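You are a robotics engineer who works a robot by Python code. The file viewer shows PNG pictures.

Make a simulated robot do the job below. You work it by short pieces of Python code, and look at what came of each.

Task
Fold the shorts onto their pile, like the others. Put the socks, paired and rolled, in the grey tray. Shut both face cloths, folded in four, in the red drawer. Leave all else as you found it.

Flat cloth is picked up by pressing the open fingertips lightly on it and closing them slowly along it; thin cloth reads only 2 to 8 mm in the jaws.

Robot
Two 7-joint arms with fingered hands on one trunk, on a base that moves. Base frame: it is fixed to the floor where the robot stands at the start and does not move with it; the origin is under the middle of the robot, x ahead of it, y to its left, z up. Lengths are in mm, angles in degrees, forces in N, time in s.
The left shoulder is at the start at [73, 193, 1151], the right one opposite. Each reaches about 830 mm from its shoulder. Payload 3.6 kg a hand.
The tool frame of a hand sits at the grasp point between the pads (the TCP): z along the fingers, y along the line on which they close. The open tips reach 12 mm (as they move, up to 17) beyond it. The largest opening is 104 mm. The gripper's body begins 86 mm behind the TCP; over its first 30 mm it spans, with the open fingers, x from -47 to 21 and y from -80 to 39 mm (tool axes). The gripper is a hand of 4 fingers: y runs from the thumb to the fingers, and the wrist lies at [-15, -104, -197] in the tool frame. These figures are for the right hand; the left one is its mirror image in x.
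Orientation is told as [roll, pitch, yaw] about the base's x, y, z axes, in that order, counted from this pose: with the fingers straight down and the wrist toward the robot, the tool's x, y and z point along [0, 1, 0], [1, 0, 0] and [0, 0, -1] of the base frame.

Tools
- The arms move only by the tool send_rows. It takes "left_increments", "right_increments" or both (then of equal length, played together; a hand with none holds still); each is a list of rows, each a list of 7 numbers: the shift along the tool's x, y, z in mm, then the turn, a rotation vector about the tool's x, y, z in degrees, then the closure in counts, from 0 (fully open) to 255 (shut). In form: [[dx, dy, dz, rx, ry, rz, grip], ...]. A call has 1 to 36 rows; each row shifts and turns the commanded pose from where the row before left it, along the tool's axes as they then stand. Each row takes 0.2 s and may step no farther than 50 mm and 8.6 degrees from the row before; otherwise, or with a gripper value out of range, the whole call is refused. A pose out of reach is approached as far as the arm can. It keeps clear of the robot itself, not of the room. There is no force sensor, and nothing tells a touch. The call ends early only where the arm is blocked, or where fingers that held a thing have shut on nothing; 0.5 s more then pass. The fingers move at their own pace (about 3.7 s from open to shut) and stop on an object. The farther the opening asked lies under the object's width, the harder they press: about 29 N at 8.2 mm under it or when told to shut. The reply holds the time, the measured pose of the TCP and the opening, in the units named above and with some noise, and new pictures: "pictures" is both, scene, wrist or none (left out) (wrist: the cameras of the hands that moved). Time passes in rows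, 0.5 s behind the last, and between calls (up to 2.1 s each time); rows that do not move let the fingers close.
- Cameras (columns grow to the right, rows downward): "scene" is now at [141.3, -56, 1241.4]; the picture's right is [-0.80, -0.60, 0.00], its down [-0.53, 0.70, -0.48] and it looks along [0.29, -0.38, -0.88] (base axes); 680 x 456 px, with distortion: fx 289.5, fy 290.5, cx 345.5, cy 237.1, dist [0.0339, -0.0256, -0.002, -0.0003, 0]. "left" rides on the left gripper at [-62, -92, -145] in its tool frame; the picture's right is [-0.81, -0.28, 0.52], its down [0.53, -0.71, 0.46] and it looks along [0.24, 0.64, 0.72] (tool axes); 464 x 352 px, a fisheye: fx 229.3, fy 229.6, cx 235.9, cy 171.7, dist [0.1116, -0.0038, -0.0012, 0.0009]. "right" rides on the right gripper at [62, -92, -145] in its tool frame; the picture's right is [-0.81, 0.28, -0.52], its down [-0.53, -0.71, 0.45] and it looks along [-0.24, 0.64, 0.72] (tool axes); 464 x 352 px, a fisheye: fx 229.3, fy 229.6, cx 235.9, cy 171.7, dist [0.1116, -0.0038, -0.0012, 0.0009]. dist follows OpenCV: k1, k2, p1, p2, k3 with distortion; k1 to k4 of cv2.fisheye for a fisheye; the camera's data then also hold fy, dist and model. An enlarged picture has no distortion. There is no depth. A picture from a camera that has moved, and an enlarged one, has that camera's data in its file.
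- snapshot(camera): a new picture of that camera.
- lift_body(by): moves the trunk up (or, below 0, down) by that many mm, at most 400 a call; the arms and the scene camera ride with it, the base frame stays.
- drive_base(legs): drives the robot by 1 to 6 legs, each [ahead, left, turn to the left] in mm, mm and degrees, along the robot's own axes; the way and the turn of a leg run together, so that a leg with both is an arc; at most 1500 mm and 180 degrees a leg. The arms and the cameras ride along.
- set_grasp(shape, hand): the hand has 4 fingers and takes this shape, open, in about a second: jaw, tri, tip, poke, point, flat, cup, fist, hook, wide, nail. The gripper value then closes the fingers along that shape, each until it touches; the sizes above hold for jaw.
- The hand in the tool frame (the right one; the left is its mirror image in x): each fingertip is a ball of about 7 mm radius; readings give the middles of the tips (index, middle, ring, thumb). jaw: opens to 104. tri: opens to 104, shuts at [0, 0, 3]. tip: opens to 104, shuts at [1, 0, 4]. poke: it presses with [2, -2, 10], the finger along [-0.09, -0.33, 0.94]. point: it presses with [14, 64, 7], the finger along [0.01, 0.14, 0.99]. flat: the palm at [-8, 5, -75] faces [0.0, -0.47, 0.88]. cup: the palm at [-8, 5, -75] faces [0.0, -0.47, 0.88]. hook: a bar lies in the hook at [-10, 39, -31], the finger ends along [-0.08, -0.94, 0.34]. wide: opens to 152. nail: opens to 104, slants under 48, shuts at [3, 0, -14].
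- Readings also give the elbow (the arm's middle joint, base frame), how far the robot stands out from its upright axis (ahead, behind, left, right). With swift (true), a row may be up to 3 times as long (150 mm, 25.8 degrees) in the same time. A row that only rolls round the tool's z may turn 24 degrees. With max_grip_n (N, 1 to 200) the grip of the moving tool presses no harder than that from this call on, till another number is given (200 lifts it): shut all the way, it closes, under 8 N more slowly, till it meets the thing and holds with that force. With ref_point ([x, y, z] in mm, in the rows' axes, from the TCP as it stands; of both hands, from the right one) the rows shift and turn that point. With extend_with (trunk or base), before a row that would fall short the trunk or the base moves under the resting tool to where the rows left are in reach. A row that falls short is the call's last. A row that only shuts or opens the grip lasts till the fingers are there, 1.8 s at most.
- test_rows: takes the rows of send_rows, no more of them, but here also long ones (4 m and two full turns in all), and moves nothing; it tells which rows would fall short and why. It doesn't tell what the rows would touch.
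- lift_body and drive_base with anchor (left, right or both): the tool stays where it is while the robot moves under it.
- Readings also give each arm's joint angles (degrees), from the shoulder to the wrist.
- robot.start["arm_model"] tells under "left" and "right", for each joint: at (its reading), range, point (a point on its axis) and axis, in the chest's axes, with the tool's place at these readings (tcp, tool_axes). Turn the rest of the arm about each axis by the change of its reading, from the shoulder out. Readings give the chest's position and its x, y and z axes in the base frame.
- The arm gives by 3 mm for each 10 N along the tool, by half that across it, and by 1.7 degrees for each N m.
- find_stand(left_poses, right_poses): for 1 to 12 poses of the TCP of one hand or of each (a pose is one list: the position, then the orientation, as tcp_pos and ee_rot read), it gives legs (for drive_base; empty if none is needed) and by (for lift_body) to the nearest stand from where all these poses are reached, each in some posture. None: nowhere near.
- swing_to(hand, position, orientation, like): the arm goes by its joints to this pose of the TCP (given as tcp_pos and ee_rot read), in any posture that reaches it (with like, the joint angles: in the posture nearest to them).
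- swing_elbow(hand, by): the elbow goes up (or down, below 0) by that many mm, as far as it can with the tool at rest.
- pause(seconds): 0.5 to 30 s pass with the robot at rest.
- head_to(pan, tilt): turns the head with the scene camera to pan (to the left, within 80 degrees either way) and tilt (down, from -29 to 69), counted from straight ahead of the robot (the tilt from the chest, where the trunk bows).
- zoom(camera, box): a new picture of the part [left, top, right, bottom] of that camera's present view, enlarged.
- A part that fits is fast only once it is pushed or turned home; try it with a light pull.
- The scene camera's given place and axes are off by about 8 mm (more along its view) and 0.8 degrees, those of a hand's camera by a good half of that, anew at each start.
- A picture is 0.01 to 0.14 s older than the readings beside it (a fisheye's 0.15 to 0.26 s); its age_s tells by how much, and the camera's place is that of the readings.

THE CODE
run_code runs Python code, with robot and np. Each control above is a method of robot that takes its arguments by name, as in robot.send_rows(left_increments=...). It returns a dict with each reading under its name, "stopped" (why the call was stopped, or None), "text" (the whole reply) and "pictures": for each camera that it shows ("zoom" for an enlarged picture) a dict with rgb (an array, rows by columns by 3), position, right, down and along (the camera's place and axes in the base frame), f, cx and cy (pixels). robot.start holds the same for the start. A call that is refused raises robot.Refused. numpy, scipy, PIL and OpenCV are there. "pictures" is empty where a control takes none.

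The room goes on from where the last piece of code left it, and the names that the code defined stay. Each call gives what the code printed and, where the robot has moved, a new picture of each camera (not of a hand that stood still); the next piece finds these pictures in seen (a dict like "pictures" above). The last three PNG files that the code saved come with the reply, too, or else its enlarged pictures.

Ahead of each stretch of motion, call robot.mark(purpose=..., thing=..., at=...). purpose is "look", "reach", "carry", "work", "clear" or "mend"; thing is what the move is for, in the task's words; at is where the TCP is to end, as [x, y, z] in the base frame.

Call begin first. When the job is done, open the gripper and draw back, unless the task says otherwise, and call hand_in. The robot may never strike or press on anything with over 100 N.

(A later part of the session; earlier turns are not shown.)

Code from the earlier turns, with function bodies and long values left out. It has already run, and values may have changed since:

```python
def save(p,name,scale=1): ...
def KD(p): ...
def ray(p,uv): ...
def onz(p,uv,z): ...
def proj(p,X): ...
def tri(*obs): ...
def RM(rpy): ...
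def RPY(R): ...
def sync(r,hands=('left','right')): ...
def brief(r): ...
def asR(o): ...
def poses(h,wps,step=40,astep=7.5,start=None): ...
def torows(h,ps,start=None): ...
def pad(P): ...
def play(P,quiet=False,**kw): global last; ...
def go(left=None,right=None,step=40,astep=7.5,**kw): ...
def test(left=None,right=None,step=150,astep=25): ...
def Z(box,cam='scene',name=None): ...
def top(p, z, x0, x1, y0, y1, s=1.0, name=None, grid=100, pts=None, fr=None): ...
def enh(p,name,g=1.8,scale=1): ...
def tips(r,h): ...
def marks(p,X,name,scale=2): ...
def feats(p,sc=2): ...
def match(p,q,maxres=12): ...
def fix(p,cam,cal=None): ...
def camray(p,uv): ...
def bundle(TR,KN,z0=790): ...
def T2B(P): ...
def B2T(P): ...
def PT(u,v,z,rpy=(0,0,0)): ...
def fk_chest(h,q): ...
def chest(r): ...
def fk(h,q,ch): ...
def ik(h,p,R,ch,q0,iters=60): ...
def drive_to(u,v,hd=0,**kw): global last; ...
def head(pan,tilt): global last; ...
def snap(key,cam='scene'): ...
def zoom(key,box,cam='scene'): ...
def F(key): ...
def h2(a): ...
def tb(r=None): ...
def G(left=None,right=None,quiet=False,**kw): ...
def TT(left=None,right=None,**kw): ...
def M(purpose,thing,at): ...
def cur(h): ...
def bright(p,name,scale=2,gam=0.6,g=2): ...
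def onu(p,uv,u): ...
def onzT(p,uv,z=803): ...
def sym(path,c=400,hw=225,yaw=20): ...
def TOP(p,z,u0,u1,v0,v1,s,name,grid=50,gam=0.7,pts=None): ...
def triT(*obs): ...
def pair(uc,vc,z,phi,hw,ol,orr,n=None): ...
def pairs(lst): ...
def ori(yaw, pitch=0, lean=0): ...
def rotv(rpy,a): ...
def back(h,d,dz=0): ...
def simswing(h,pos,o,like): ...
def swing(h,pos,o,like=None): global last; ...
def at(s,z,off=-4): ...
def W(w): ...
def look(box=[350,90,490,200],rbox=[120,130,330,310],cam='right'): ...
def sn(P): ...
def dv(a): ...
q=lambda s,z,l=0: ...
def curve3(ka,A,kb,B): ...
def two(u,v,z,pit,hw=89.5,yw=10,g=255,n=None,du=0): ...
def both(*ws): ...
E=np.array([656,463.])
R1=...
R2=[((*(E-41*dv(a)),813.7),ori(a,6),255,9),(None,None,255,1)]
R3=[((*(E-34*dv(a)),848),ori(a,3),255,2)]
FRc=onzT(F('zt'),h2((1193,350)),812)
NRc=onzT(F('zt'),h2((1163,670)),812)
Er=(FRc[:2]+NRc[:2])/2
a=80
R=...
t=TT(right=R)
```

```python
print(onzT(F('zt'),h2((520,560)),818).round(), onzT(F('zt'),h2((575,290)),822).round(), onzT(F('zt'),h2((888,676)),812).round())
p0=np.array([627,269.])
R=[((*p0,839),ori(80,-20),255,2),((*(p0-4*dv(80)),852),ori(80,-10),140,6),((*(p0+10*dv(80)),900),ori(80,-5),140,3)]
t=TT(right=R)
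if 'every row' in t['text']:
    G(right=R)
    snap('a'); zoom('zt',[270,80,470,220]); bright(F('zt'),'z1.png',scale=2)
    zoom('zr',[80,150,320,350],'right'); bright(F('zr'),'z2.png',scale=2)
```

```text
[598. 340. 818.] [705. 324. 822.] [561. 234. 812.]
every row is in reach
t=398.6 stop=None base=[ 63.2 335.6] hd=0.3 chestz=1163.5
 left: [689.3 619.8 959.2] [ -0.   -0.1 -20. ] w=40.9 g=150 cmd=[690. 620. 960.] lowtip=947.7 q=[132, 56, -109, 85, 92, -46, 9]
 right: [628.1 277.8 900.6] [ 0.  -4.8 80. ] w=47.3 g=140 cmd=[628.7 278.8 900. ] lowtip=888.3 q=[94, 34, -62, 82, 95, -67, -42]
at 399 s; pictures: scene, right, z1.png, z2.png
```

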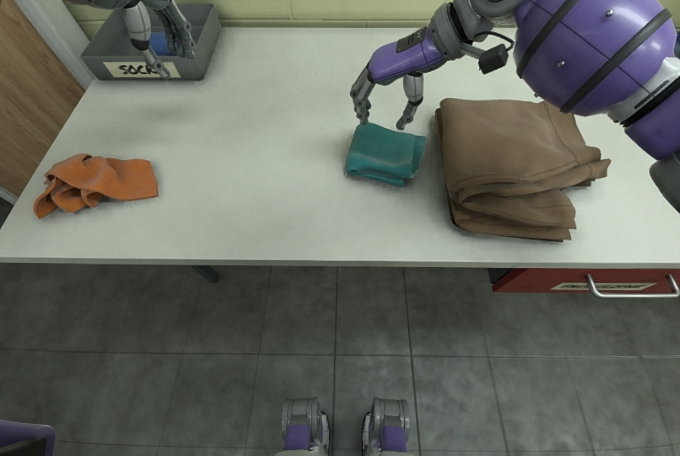

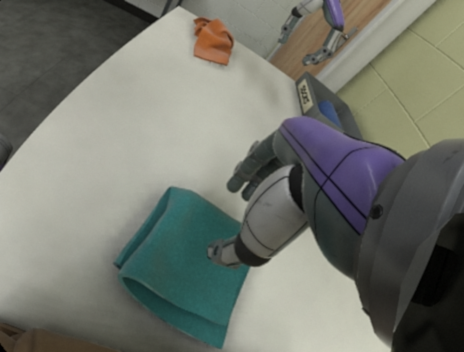

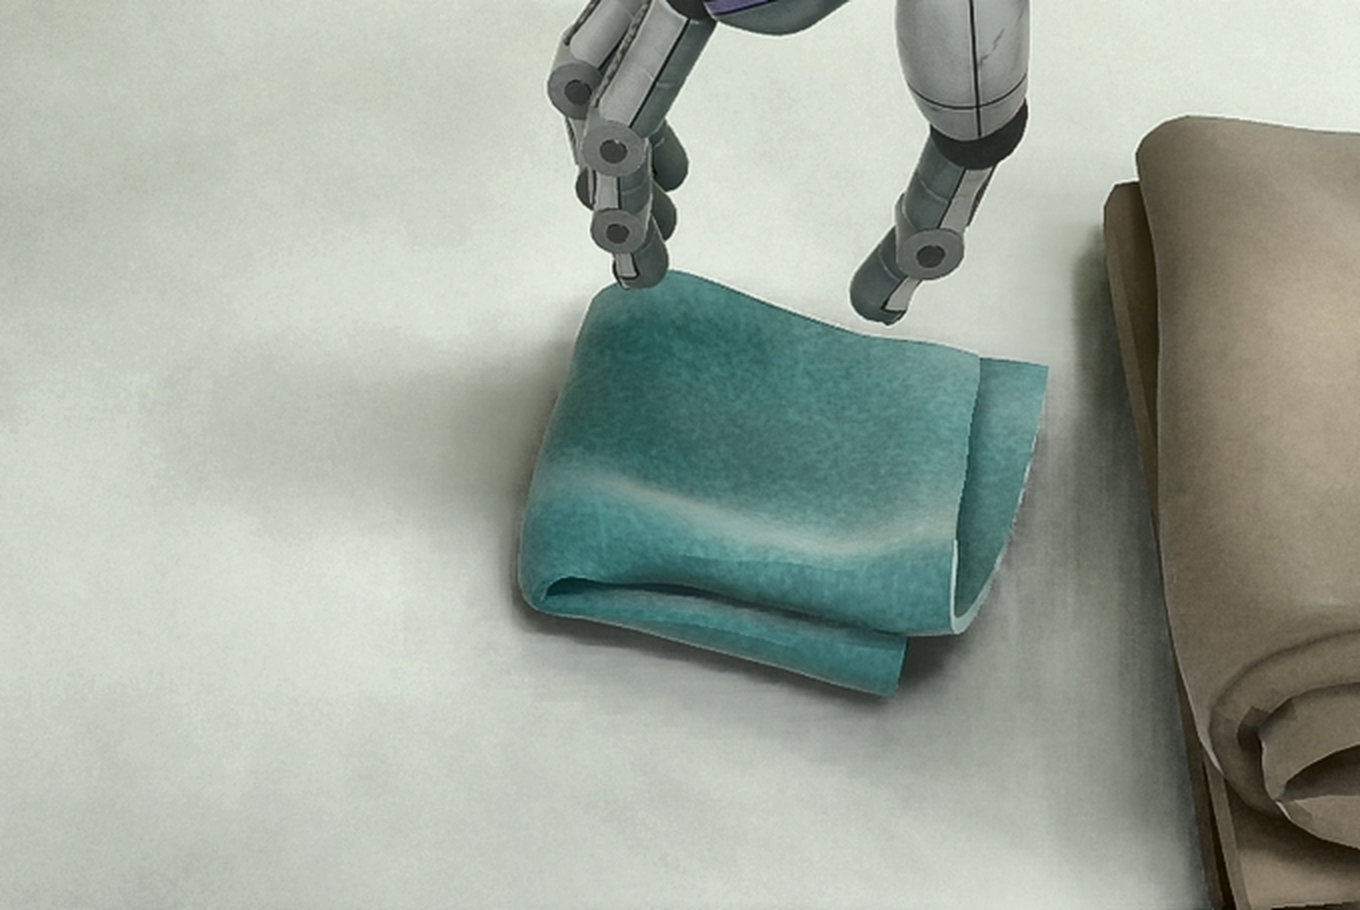

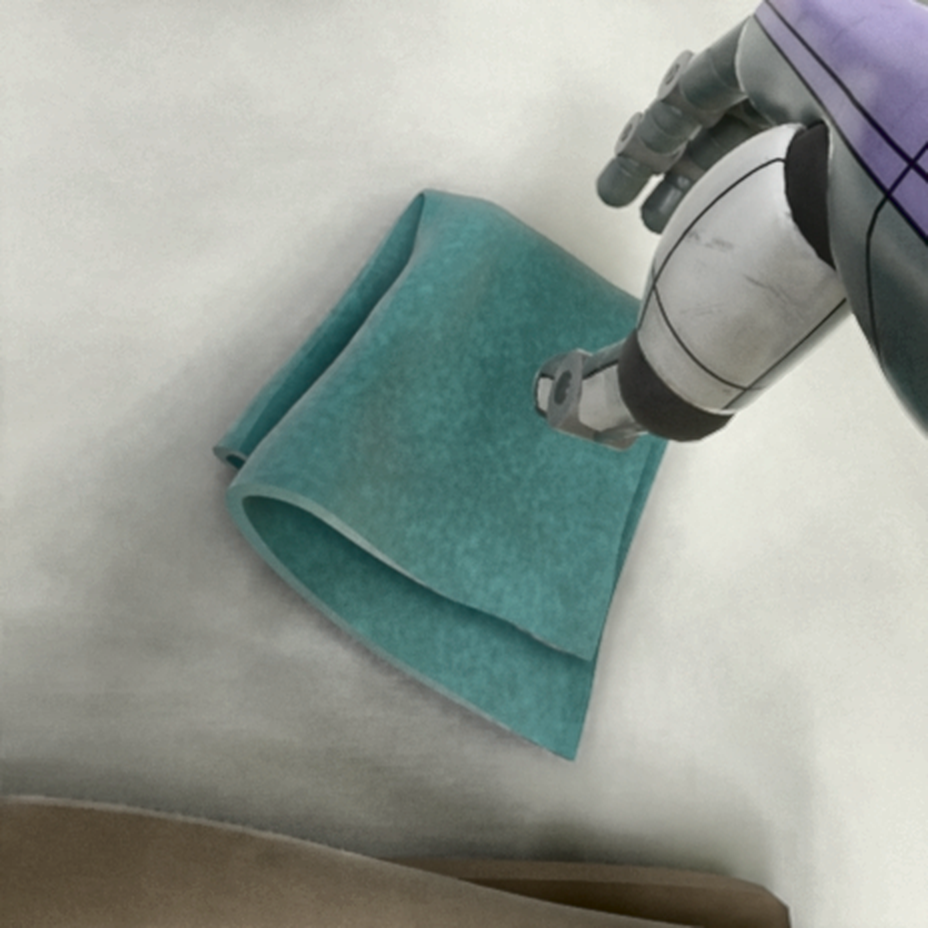

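```python
for n,obs in dict(innerFR=[('zt',(1047,367)),('zr',(575,760))],outerFR=[('zt',(980,356)),('zr',(590,660))],botNR=[('zt',(893,693)),('zr',(215,453))],topNR=[('zt',(958,630)),('zr',(229,493))],NL=[('zt',(535,607)),('zr',(423,191))]).items():
    print(n,end=' '); triT(*[(k,h2(uv)) for k,uv in obs])
TOP(F('a'),815,520,760,150,400,4,'z1.png',grid=20)
```

```text
innerFR [671.7 179.7 824. ] [1.1, 1.1]
outerFR [670.1 201.5 829.8] [1.0, 1.0]
botNR [555.8 234.2 812.1] [1.2, 1.2]
topNR [561.1 220.6 834.4] [2.4, 2.4]
NL [584.4 336.4 815. ] [1.7, 1.7]
at 399 s; pictures: z1.png
```

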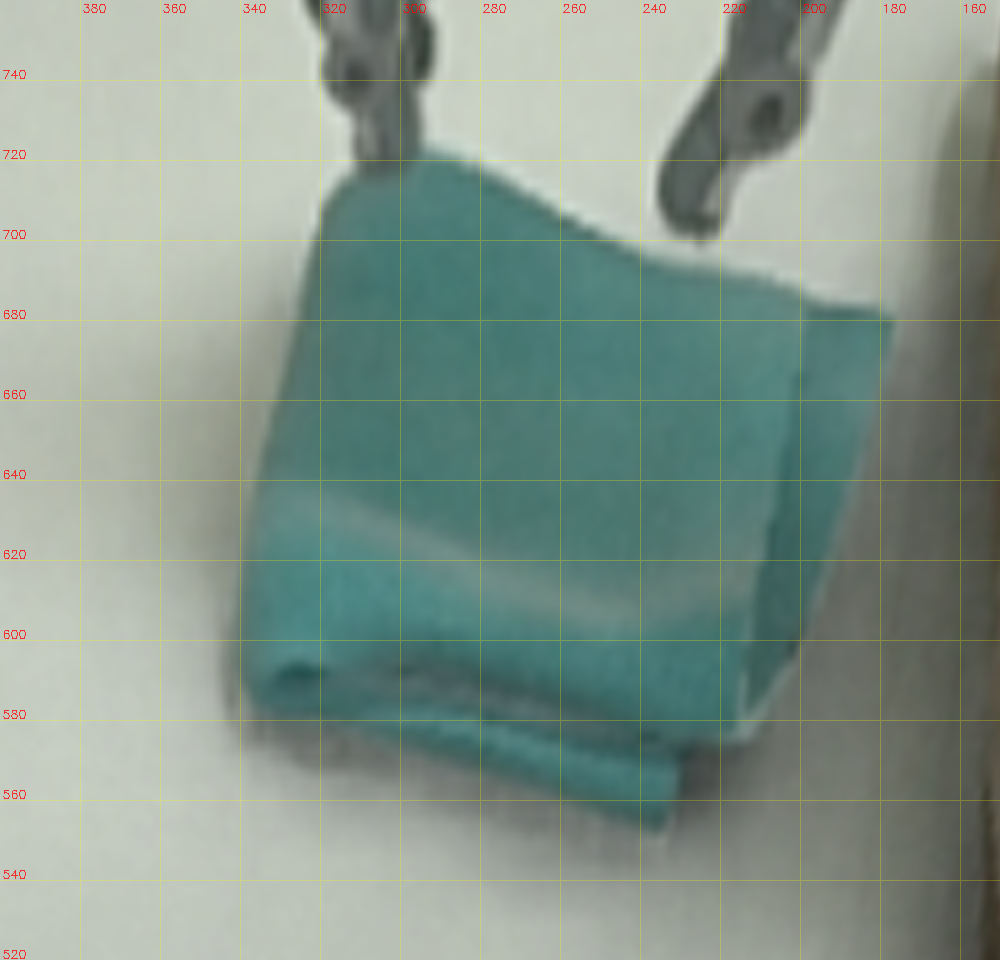

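```python
c=np.array([582,246.]); a=-5
R1=[((600,262,885),ori(35,-3),165,6),((*c,860),ori(a,-3),165,5),((*c,832),ori(a,-3),165,2)]
R2=[((*(c+5*dv(a)),832),ori(a,-3),255,6),(None,None,255,1)]
c2=c+5*dv(a)+18*dv(80)
R3=[((*(c+5*dv(a)+4*dv(80)),846),ori(a+1,-6),255,2),((*c2,844),ori(a+5,-8),255,3),((*(c2-3*dv(a)),835),ori(a+5,-8),255,2),((*(c2-6*dv(a)),837),ori(a+5,-8),165,6),((*(c2-20*dv(a)),900),ori(a+12,-5),165,3)]
t=TT(right=R1+R2+R3)
if 'every row' in t['text']:
    M('mend','face cloths',R1[-1][0]); G(right=R1,quiet=True); tb(); G(right=R2+R3[:2])
    snap('a'); zoom('zt',[270,80,470,220]); bright(F('zt'),'z1.png',scale=2)
    zoom('zr',[80,100,320,320],'right'); bright(F('zr'),'z2.png',scale=2)
    zoom('zl',[330,40,464,200],'left'); bright(F('zl'),'z3.png',scale=2)
```

```text
every row is in reach
t=401.5 stop=None base=[ 63.2 335.6] hd=0.3 chestz=1162.7
 left: [689.4 619.7 959.3] [ -0.   -0.1 -20. ] w=40.9 g=150 cmd=[690. 620. 960.] lowtip=947.8 q=[132, 56, -109, 85, 92, -46, 9]
 right: [582.2 245.2 832.5] [-0.1 -3.1 -5. ] w=36.5 g=165 cmd=[582. 246. 832.] lowtip=821.3 q=[80, 37, -68, 116, 22, -88, 73]
t=406.0 stop=None base=[ 63.2 335.6] hd=0.3 chestz=1162.7
 left: [689.3 619.7 959.3] [ -0.   -0.1 -20. ] w=40.9 g=150 cmd=[690. 620. 960.] lowtip=947.8 q=[132, 56, -109, 85, 92, -46, 9]
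 right: [589.8 262.2 844.9] [-0.4 -7.8 -0. ] w=0.0 g=255 cmd=[590.1 263.3 844. ] lowtip=832.8 q=[81, 36, -70, 117, 18, -85, 71]
at 406 s; pictures: scene, right, z1.png, z2.png, z3.png
```

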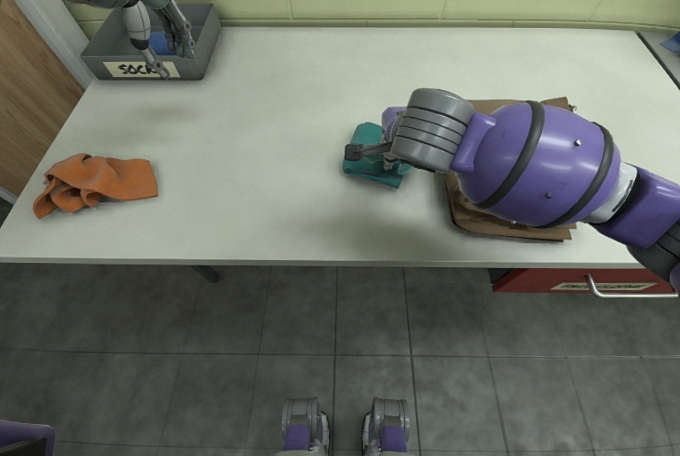

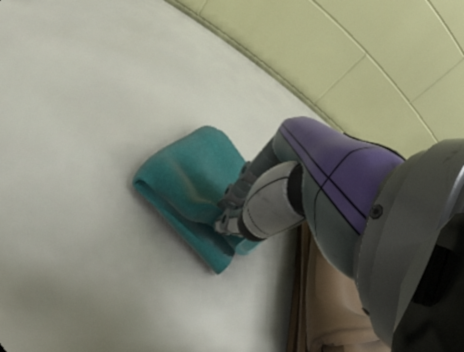

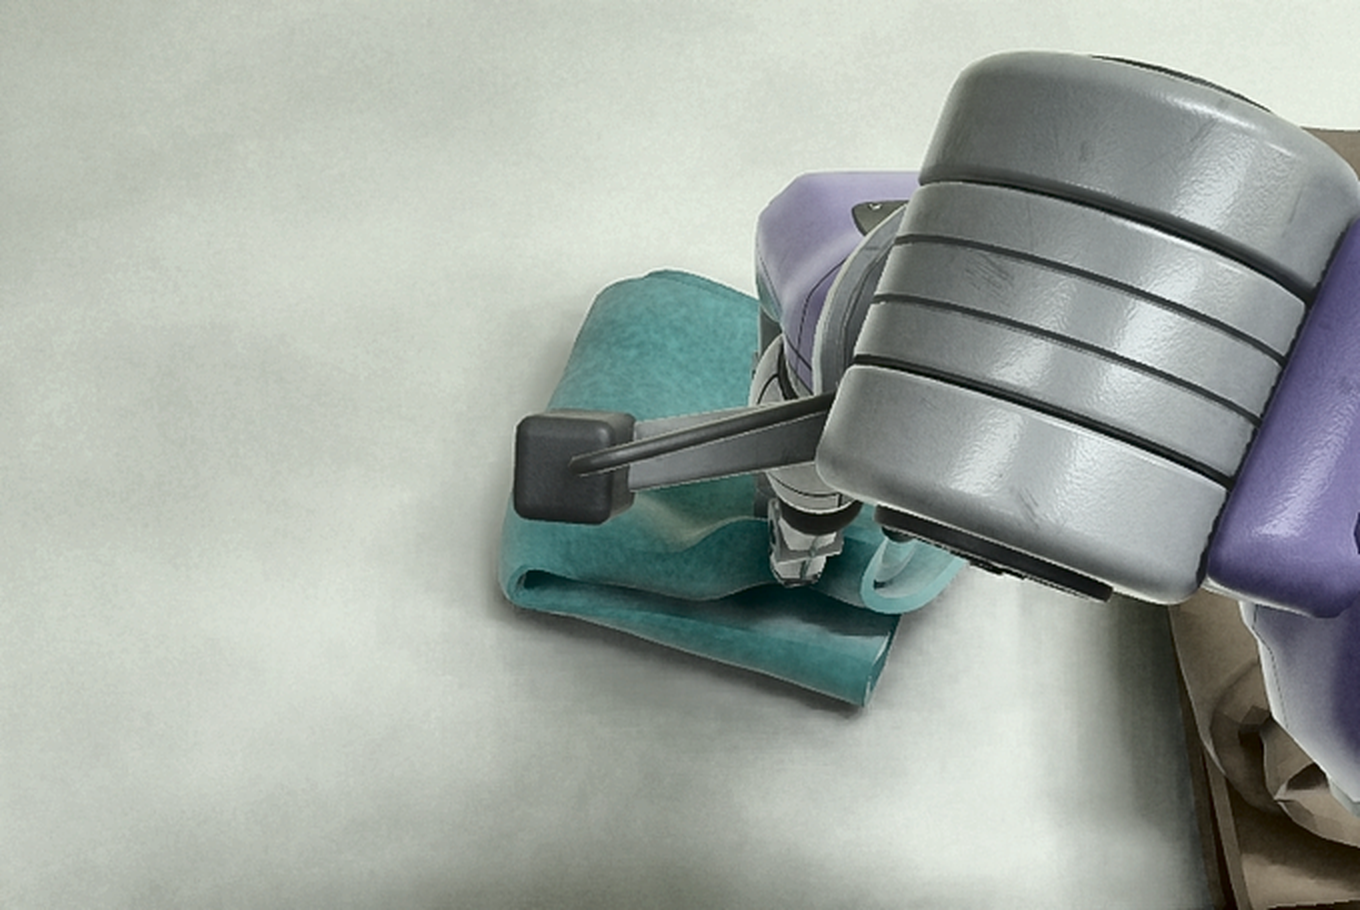

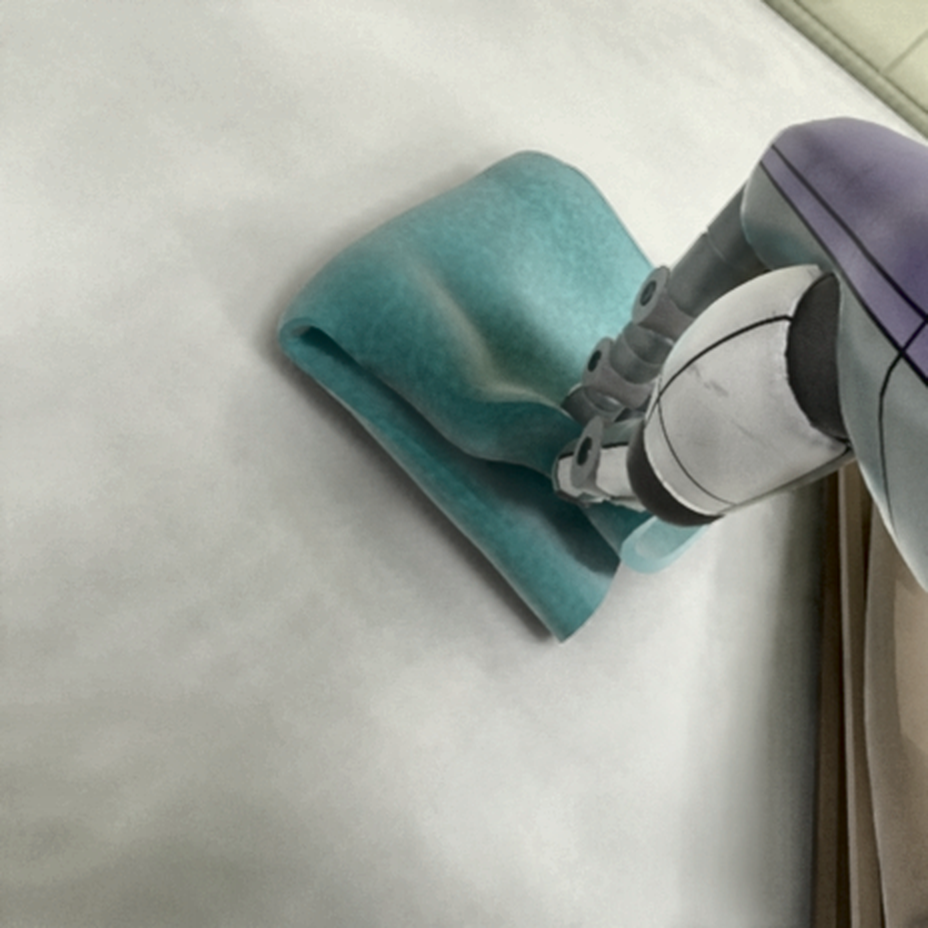

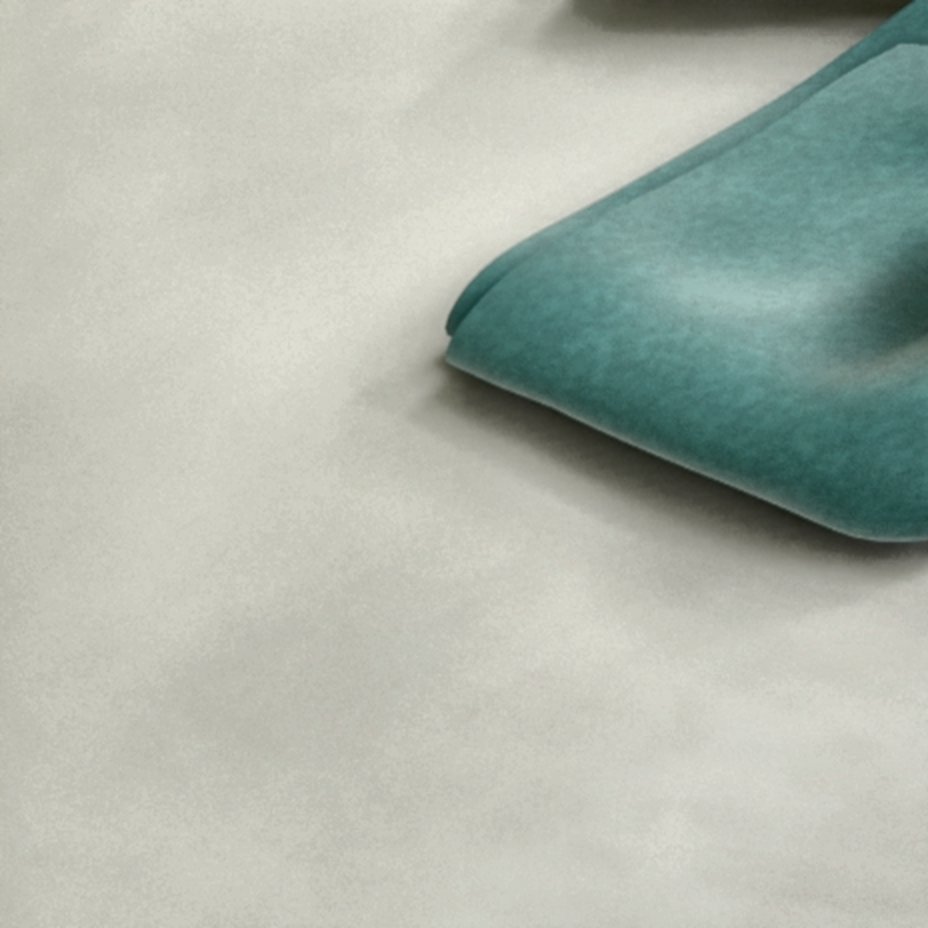

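```python
triT(('zt',h2((862,705))),('zr',h2((562,641)))); triT(('zt',h2((868,603))),('zr',h2((626,560)))); triT(('zt',h2((512,603))),('zr',h2((283,345))))
print(onzT(F('zl'),h2((447,358)),815).round(),onzT(F('zl'),h2((900,44)),828).round())
```

```text
[562.3 239.8 795.1] [1.0, 1.0]
[576.  241.5 824. ] [1.1, 1.1]
[589.  343.3 809.7] [1.2, 1.2]
[702. 319. 815.] [661. 207. 828.]
at 406 s; pictures: none, as the robot has not moved
```

```python
R=[((583,264,836),ori(0,-8),255,2),((578,264,838),ori(0,-8),165,6),((565,255,900),ori(6,-5),165,2),((600,130,965),ori(20,-5),165,4)]
t=TT(right=R)
if 'every row' in t['text']:
    G(right=R[:2],quiet=True); M('clear','face cloths',R[-1][0]); G(right=R[2:])
    snap('a'); zoom('zt',[300,95,450,205]); bright(F('zt'),'z1.png',scale=2)
    zoom('zr',[20,80,200,260],'right'); bright(F('zr'),'z2.png',scale=2)
```

```text
every row is in reach
t=410.2 stop=None base=[ 63.2 335.6] hd=0.3 chestz=1163.1
 left: [689.3 619.8 959.2] [  0.   -0.1 -19.9] w=40.9 g=150 cmd=[690. 620. 960.] lowtip=947.7 q=[132, 56, -109, 85, 92, -46, 9]
 right: [599.5 128.9 965.6] [-0.2 -5.  20.3] w=37.7 g=165 cmd=[600. 130. 965.] lowtip=953.3 q=[91, 63, -56, 118, 61, -67, 32]
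at 410 s; pictures: scene, right, z1.png, z2.png
```

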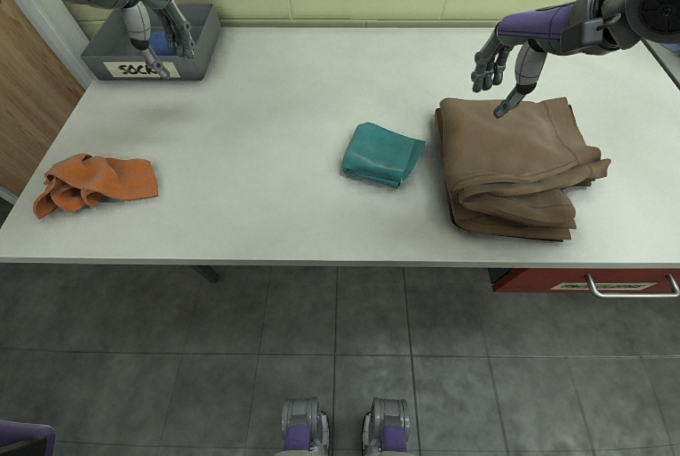

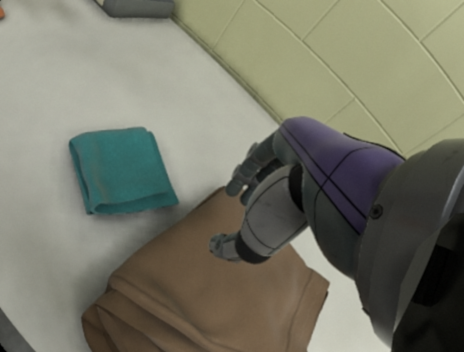

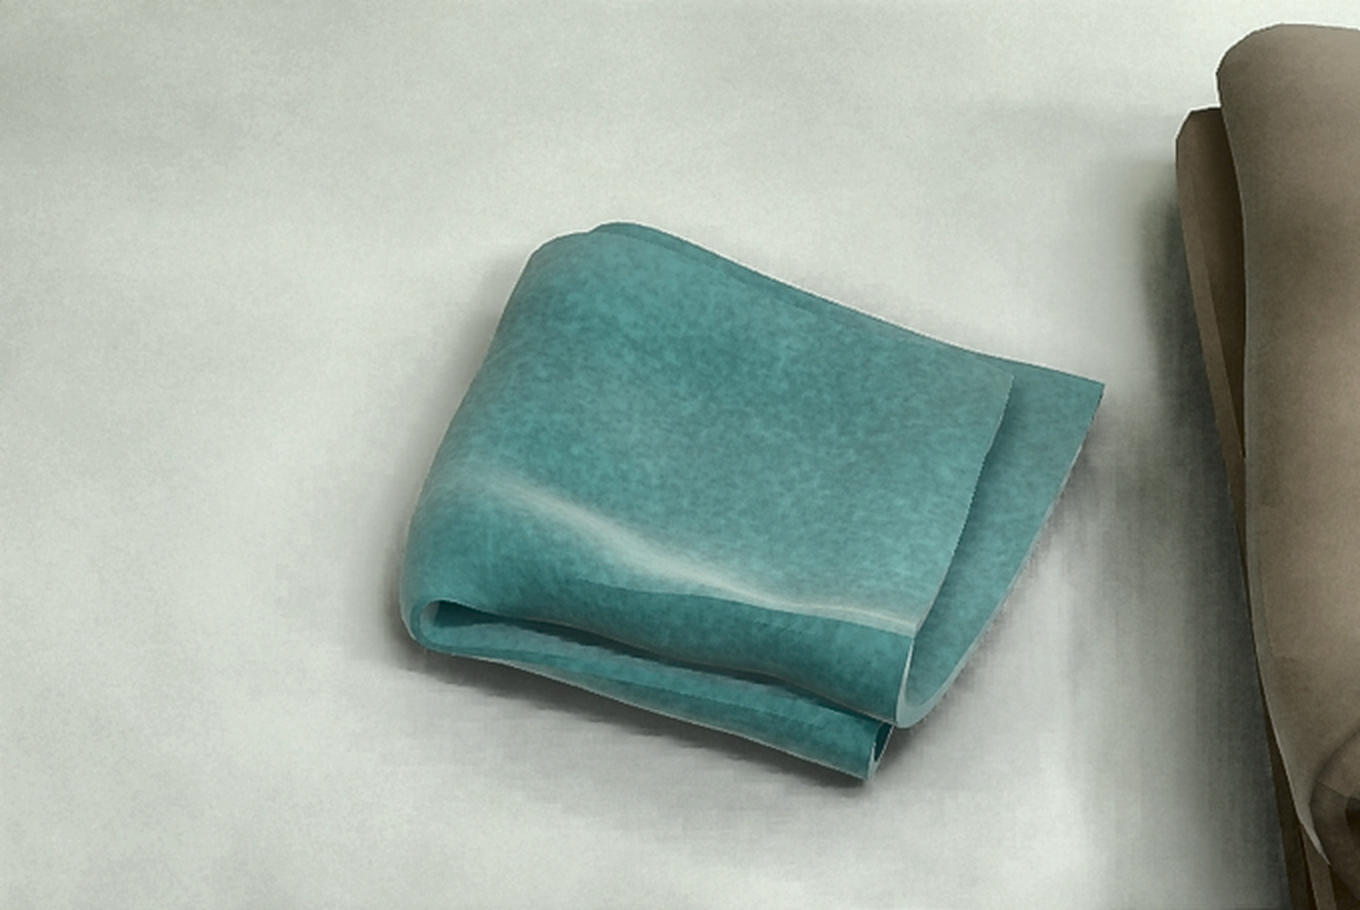

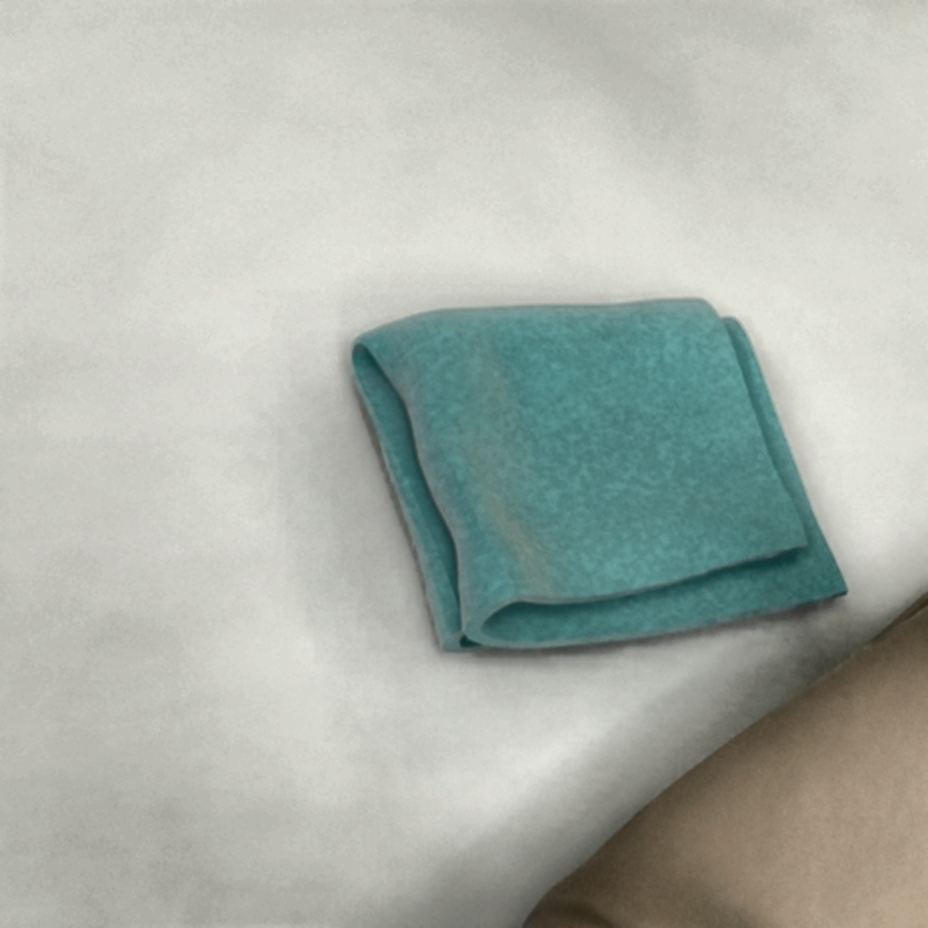

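```python
for n,obs in dict(innerFR=[('zt',(1104,384)),('zr',(845,592))],outerFR=[('zt',(1013,375)),('zr',(806,545))],botNR=[('zt',(868,778)),('zr',(447,650))],topNR=[('zt',(897,720)),('zr',(466,630))],NL=[('zt',(420,643)),('zr',(355,350))]).items():
    print(n,end=' '); triT(*[(k,h2(uv)) for k,uv in obs])
curve3('zo',[(1150,548),(1060,570),(980,585),(900,578),(830,555),(740,538),(620,510),(480,425),(380,386),(290,382),(230,408),(190,428),(130,428)],'ec',[(965,693),(900,703),(830,716),(770,718),(700,702),(640,680),(560,668),(500,645),(440,612),(390,588),(358,583),(347,595),(356,615),(350,622),(325,628)])
```

```text
innerFR [660.6 180.3 821.8] [0.7, 0.7]
outerFR [659.2 203.1 825.8] [0.7, 0.7]
botNR [554.6 242.5 807.1] [1.4, 1.4]
topNR [556.4 239.  825.7] [1.6, 1.6]
NL [589.7 344.4 812.2] [2.6, 2.6]
(1150, 548) [528.5 706.5 808. ] 0.1
(1060, 570) [474.  745.5 952.6] 0.1
(980, 585) [490.8 748.9 897.9] 0.0
(900, 578) [479.9 763.5 932.5] 0.0
(830, 555) [509.6 768.3 857.6] 0.0
(740, 538) [532.7 781.8 802. ] 0.0
(620, 510) [530.1 803.6 823.7] 0.0
(480, 425) [521.3 823.8 884.8] 0.0
(380, 386) [667.1 883.  561.7] 0.2
(290, 382) [541.8 859.2 854.3] 0.1
(230, 408) [543.  871.8 840. ] 0.0
(190, 428) [542.8 880.4 831.5] 0.0
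(130, 428) [545.8 892.8 824.2] 0.1
at 410 s; pictures: none, as the robot has not moved
```

```python
M('reach','face cloths',(550,712,870))
drive_to(100,790)
L=[((590,960,930),ori(-32,-3),175),((556,897,875),ori(-38,-5),175)]
R=[((580,660,920),ori(15,-3),170),((553,708,868),ori(12,-3),170)]
t=TT(L+[((553,897,818),ori(-38,-5),175)],R+[((553,708,814),ori(12,-3),170)])
if 'every row' in t['text']:
    G(L,R)
    snap('a'); zoom('zt',[250,130,450,270]); bright(F('zt'),'z1.png',scale=2)
    zoom('zl',[170,150,370,350],'left'); bright(F('zl'),'z2.png',scale=2)
    zoom('zr',[60,130,280,350],'right'); bright(F('zr'),'z3.png',scale=2)
```

```text
t=415.0 stopped=None base=[236.6, 760.9, -10.4] chest=[290.0, 749.5, 1163.1] trunk=[-387.0, 149.0]
 left: [904.4, 925.2, 959.3] [0.0, -0.1, -30.4] w=40.9 q=[132.2, 56.0, -108.8, 84.6, 92.4, -46.0, 9.2] elb=[576.0, 1141.0, 1188.0] | cmd [904.4 925.2 959.3]
 right: [726.8, 459.4, 965.5] [-0.3, -5.0, 9.7] w=37.7 q=[91.2, 63.0, -56.0, 117.6, 61.2, -66.9, 32.1] elb=[375.0, 267.0, 1091.0] | cmd [726.8 459.4 965.5]
base in T [ 99.5 790.6] -0.3000000000000007
every row is in reach
t=417.2 stop=None base=[ 99.5 790.7] hd=-0.3 chestz=1163.0
 left: [555.4 896.4 875.3] [  0.1  -5.  -38.1] w=32.8 g=175 cmd=[556. 897. 875.] lowtip=863.5 q=[120, 59, -111, 129, 44, -43, 52]
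 right: [552.1 707.9 868.2] [ 0.1 -3.1 12.1] w=33.3 g=170 cmd=[553. 708. 868.] lowtip=856.9 q=[81, 45, -69, 132, 29, -85, 65]
at 417 s; pictures: scene, right, left, z1.png, z2.png, z3.png
```

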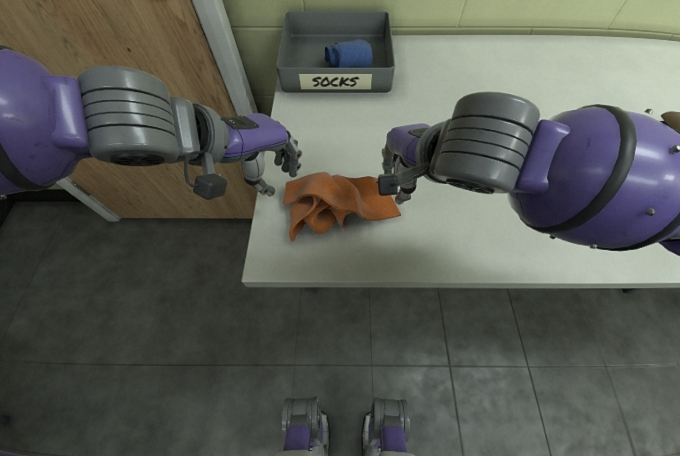

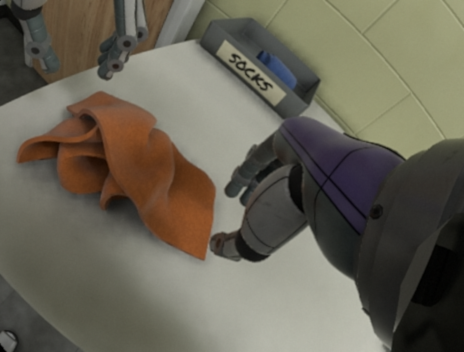

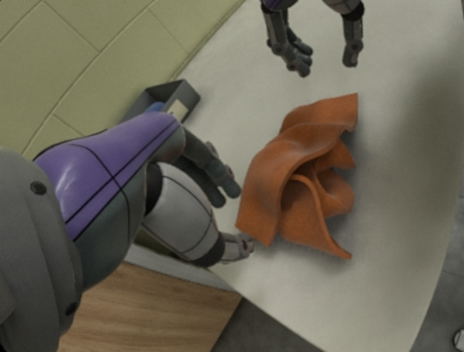

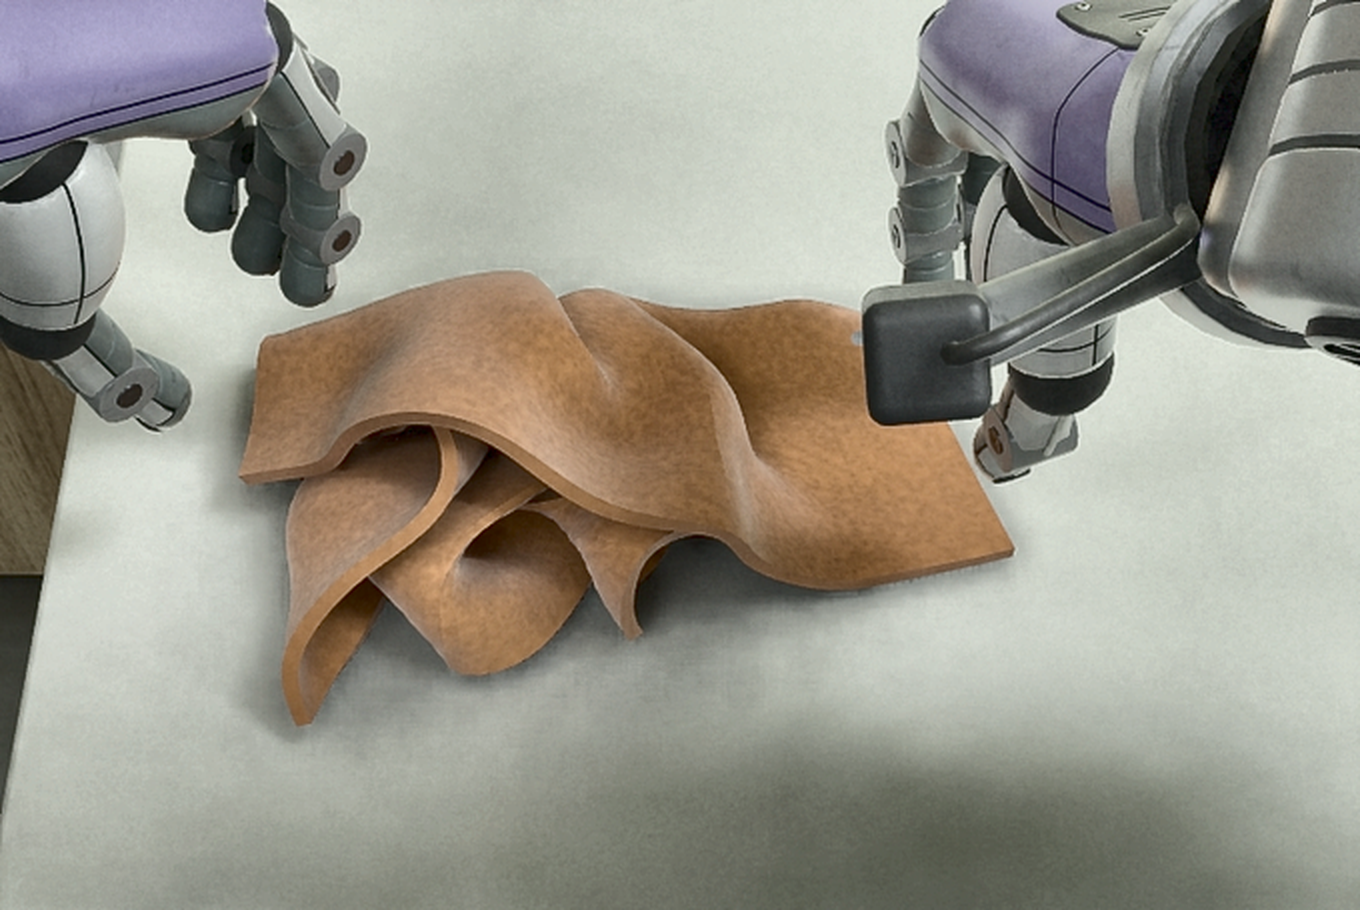

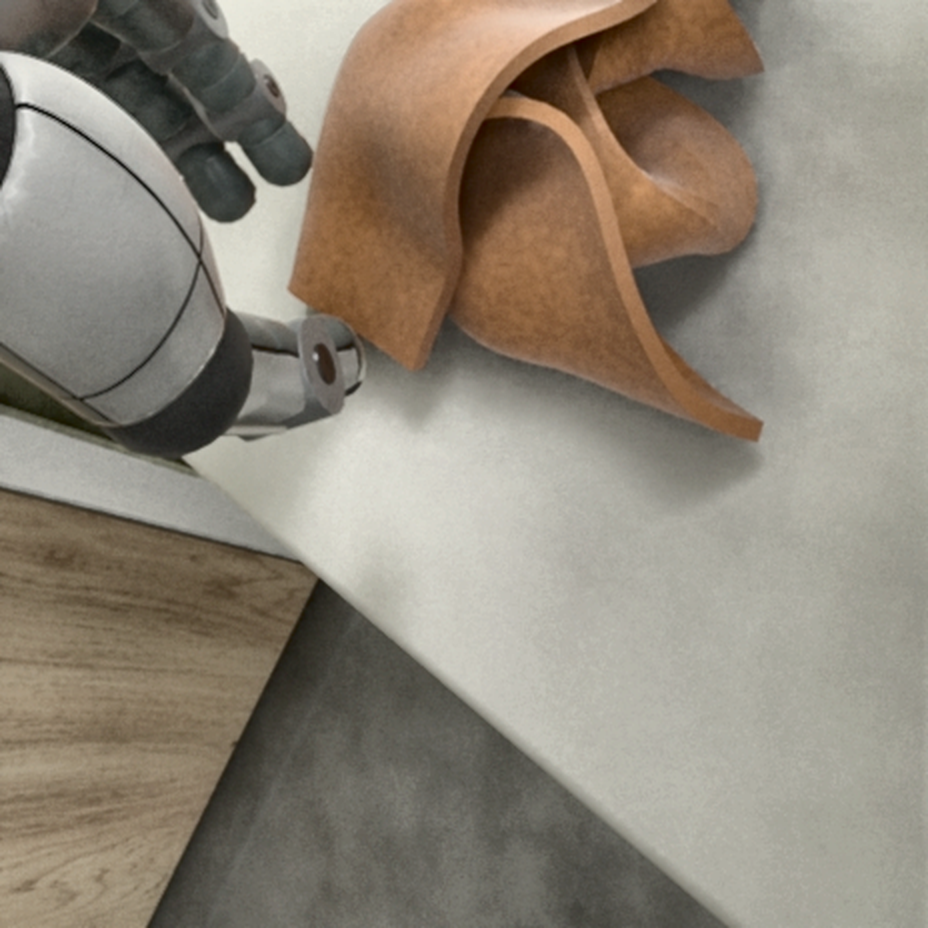

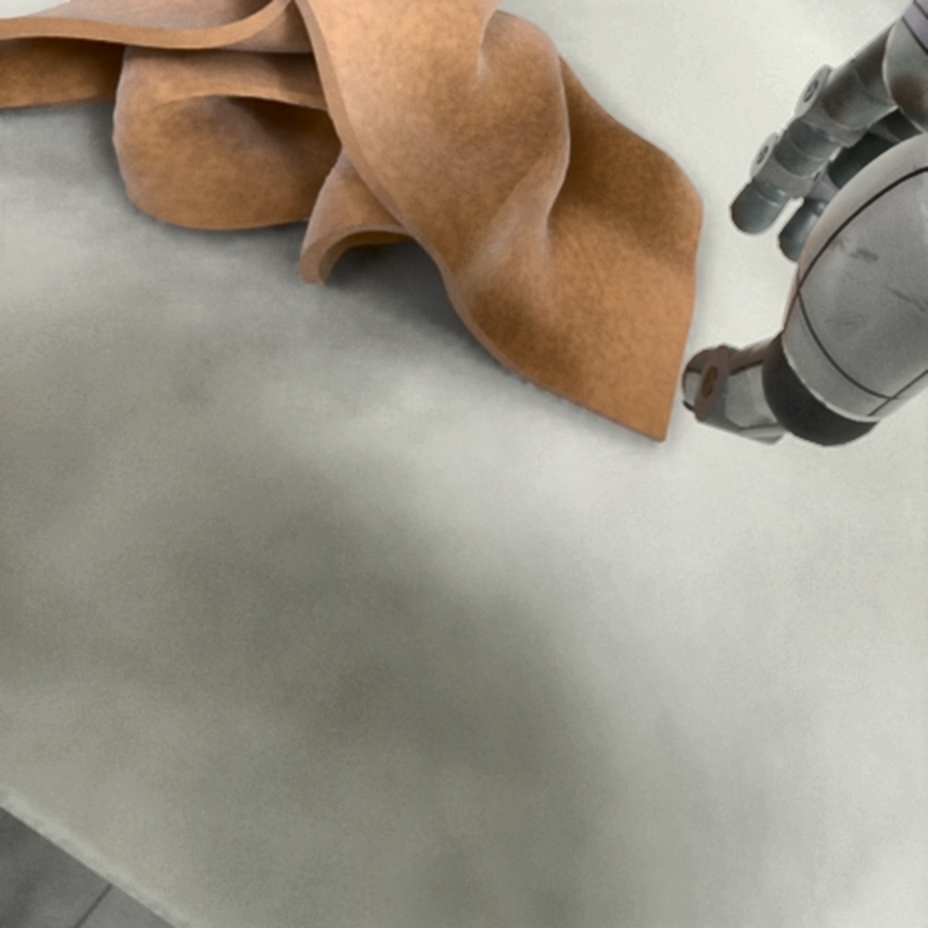

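```python
triT(('zt',h2((241,478))),('zl',h2((413,368))))
triT(('zt',h2((262,338))),('zl',h2((290,289))))
triT(('zt',h2((1014,550))),('zr',h2((662,437))))
curve3('zl',[(432,335),(448,280),(450,210),(470,130)],'zt',[(241,478),(300,472),(330,460),(350,432),(390,415),(430,413),(480,432)])
curve3('zl',[(455,322),(490,350),(560,370),(640,400)],'zt',[(305,478),(290,505),(286,540),(290,600),(284,670)])
curve3('zr',[(600,412),(530,378),(480,335),(450,290),(432,250)],'zt',[(1014,550),(930,570),(860,585),(810,587),(770,570),(735,543),(700,530),(650,524)])
print(onzT(F('zr'),h2((695,290)),806).round(),onzT(F('zr'),h2((700,210)),810).round())
```

```text
[553.2 903.3 811.6] [0.6, 0.6]
[595.7 900.5 819.2] [0.3, 0.3]
[545.8 687.3 785.2] [2.4, 2.4]
(432, 335) [550.6 893.8 816. ] 0.0
(448, 280) [550.3 880.2 821.4] 0.0
(450, 210) [545.4 868.2 842.8] 0.1
(470, 130) [540.3 853.2 858.3] 0.0
(455, 322) [550.2 887.5 809.2] 0.0
(490, 350) [539.2 889.9 807.2] 0.0
(560, 370) [519.7 887.2 810.5] 0.3
(640, 400) [500.8 885.7 811.1] 0.2
(600, 412) [535.3 712.6 792. ] 0.4
(530, 378) [528.1 736.3 796. ] 0.2
(480, 335) [521.6 755.1 813. ] 0.1
(450, 290) [515.9 767.  836.3] 0.2
(432, 250) [521.4 777.4 834.4] 0.2
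[583. 712. 806.] [607. 728. 810.]
at 417 s; pictures: none, as the robot has not moved
```

```python
cl=np.array([561,892.]); cr=np.array([547,716.])
L1=[((*cl,845),ori(-20,-12),170,3),((*cl,817.3),ori(-20,-12),170,2)]
R1=[((*cr,840),ori(18,-2),160,3),((*cr,813.3),ori(18,-2),160,2)]
L2=[((*(cl+7*dv(-20)),817),ori(-20,-10),255,7),(None,None,255,1)]
R2=[((*(cr+11*dv(18)),813.3),ori(18,-3),255,7),(None,None,255,1)]
L3=[((566,900,880),ori(-18,-10),255,3)]
R3=[((560,706,875),ori(16,-8),255,3)]
t=TT(L1+L2+L3,R1+R2+R3)
if 'every row' in t['text']:
    G(L1,R1,quiet=True); tb(); G(L2,R2,quiet=True); tb()
    M('carry','face cloths',(660,690,1115)); G(L3,R3)
    snap('a'); zoom('zt',[250,130,450,270]); bright(F('zt'),'z1.png',scale=2)
    zoom('zl',[190,90,410,310],'left'); bright(F('zl'),'z2.png',scale=2)
    zoom('zr',[40,50,280,290],'right'); bright(F('zr'),'z3.png',scale=2)
```

```text
every row is in reach
t=418.5 stop=None base=[ 99.5 790.7] hd=-0.3 chestz=1162.8
 left: [561.2 892.3 817.7] [  0.2 -12.  -20. ] w=34.8 g=170 cmd=[561.  892.  817.3] lowtip=802.3 q=[101, 55, -106, 130, 10, -58, 83]
 right: [547.  716.1 814.2] [ 0.3 -2.1 18. ] w=36.8 g=160 cmd=[547.  716.  813.3] lowtip=803.7 q=[75, 45, -72, 127, 24, -75, 60]
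t=420.5 stop=None base=[ 99.5 790.7] hd=-0.3 chestz=1163.9
 left: [567.7 889.9 817.8] [  0.  -10.1 -20. ] w=0.0 g=255 cmd=[567.6 889.6 817. ] lowtip=805.6 q=[103, 53, -107, 128, 14, -57, 82]
 right: [557.4 720.1 814.9] [ 0.2 -3.  18. ] w=0.0 g=255 cmd=[557.5 719.4 813.3] lowtip=802.9 q=[76, 44, -72, 126, 24, -74, 60]
t=421.6 stop=None base=[ 99.5 790.7] hd=-0.3 chestz=1162.8
 left: [566.2 900.1 880.4] [ -0.  -10.1 -17.9] w=0.0 g=255 cmd=[566. 900. 880.] lowtip=868.6 q=[112, 57, -104, 135, 26, -62, 79]
 right: [560.  705.5 874.9] [ 0.2 -7.9 15.8] w=0.0 g=255 cmd=[560. 706. 875.] lowtip=862.8 q=[80, 48, -68, 134, 26, -79, 63]
at 422 s; pictures: scene, right, left, z1.png, z2.png, z3.png
```

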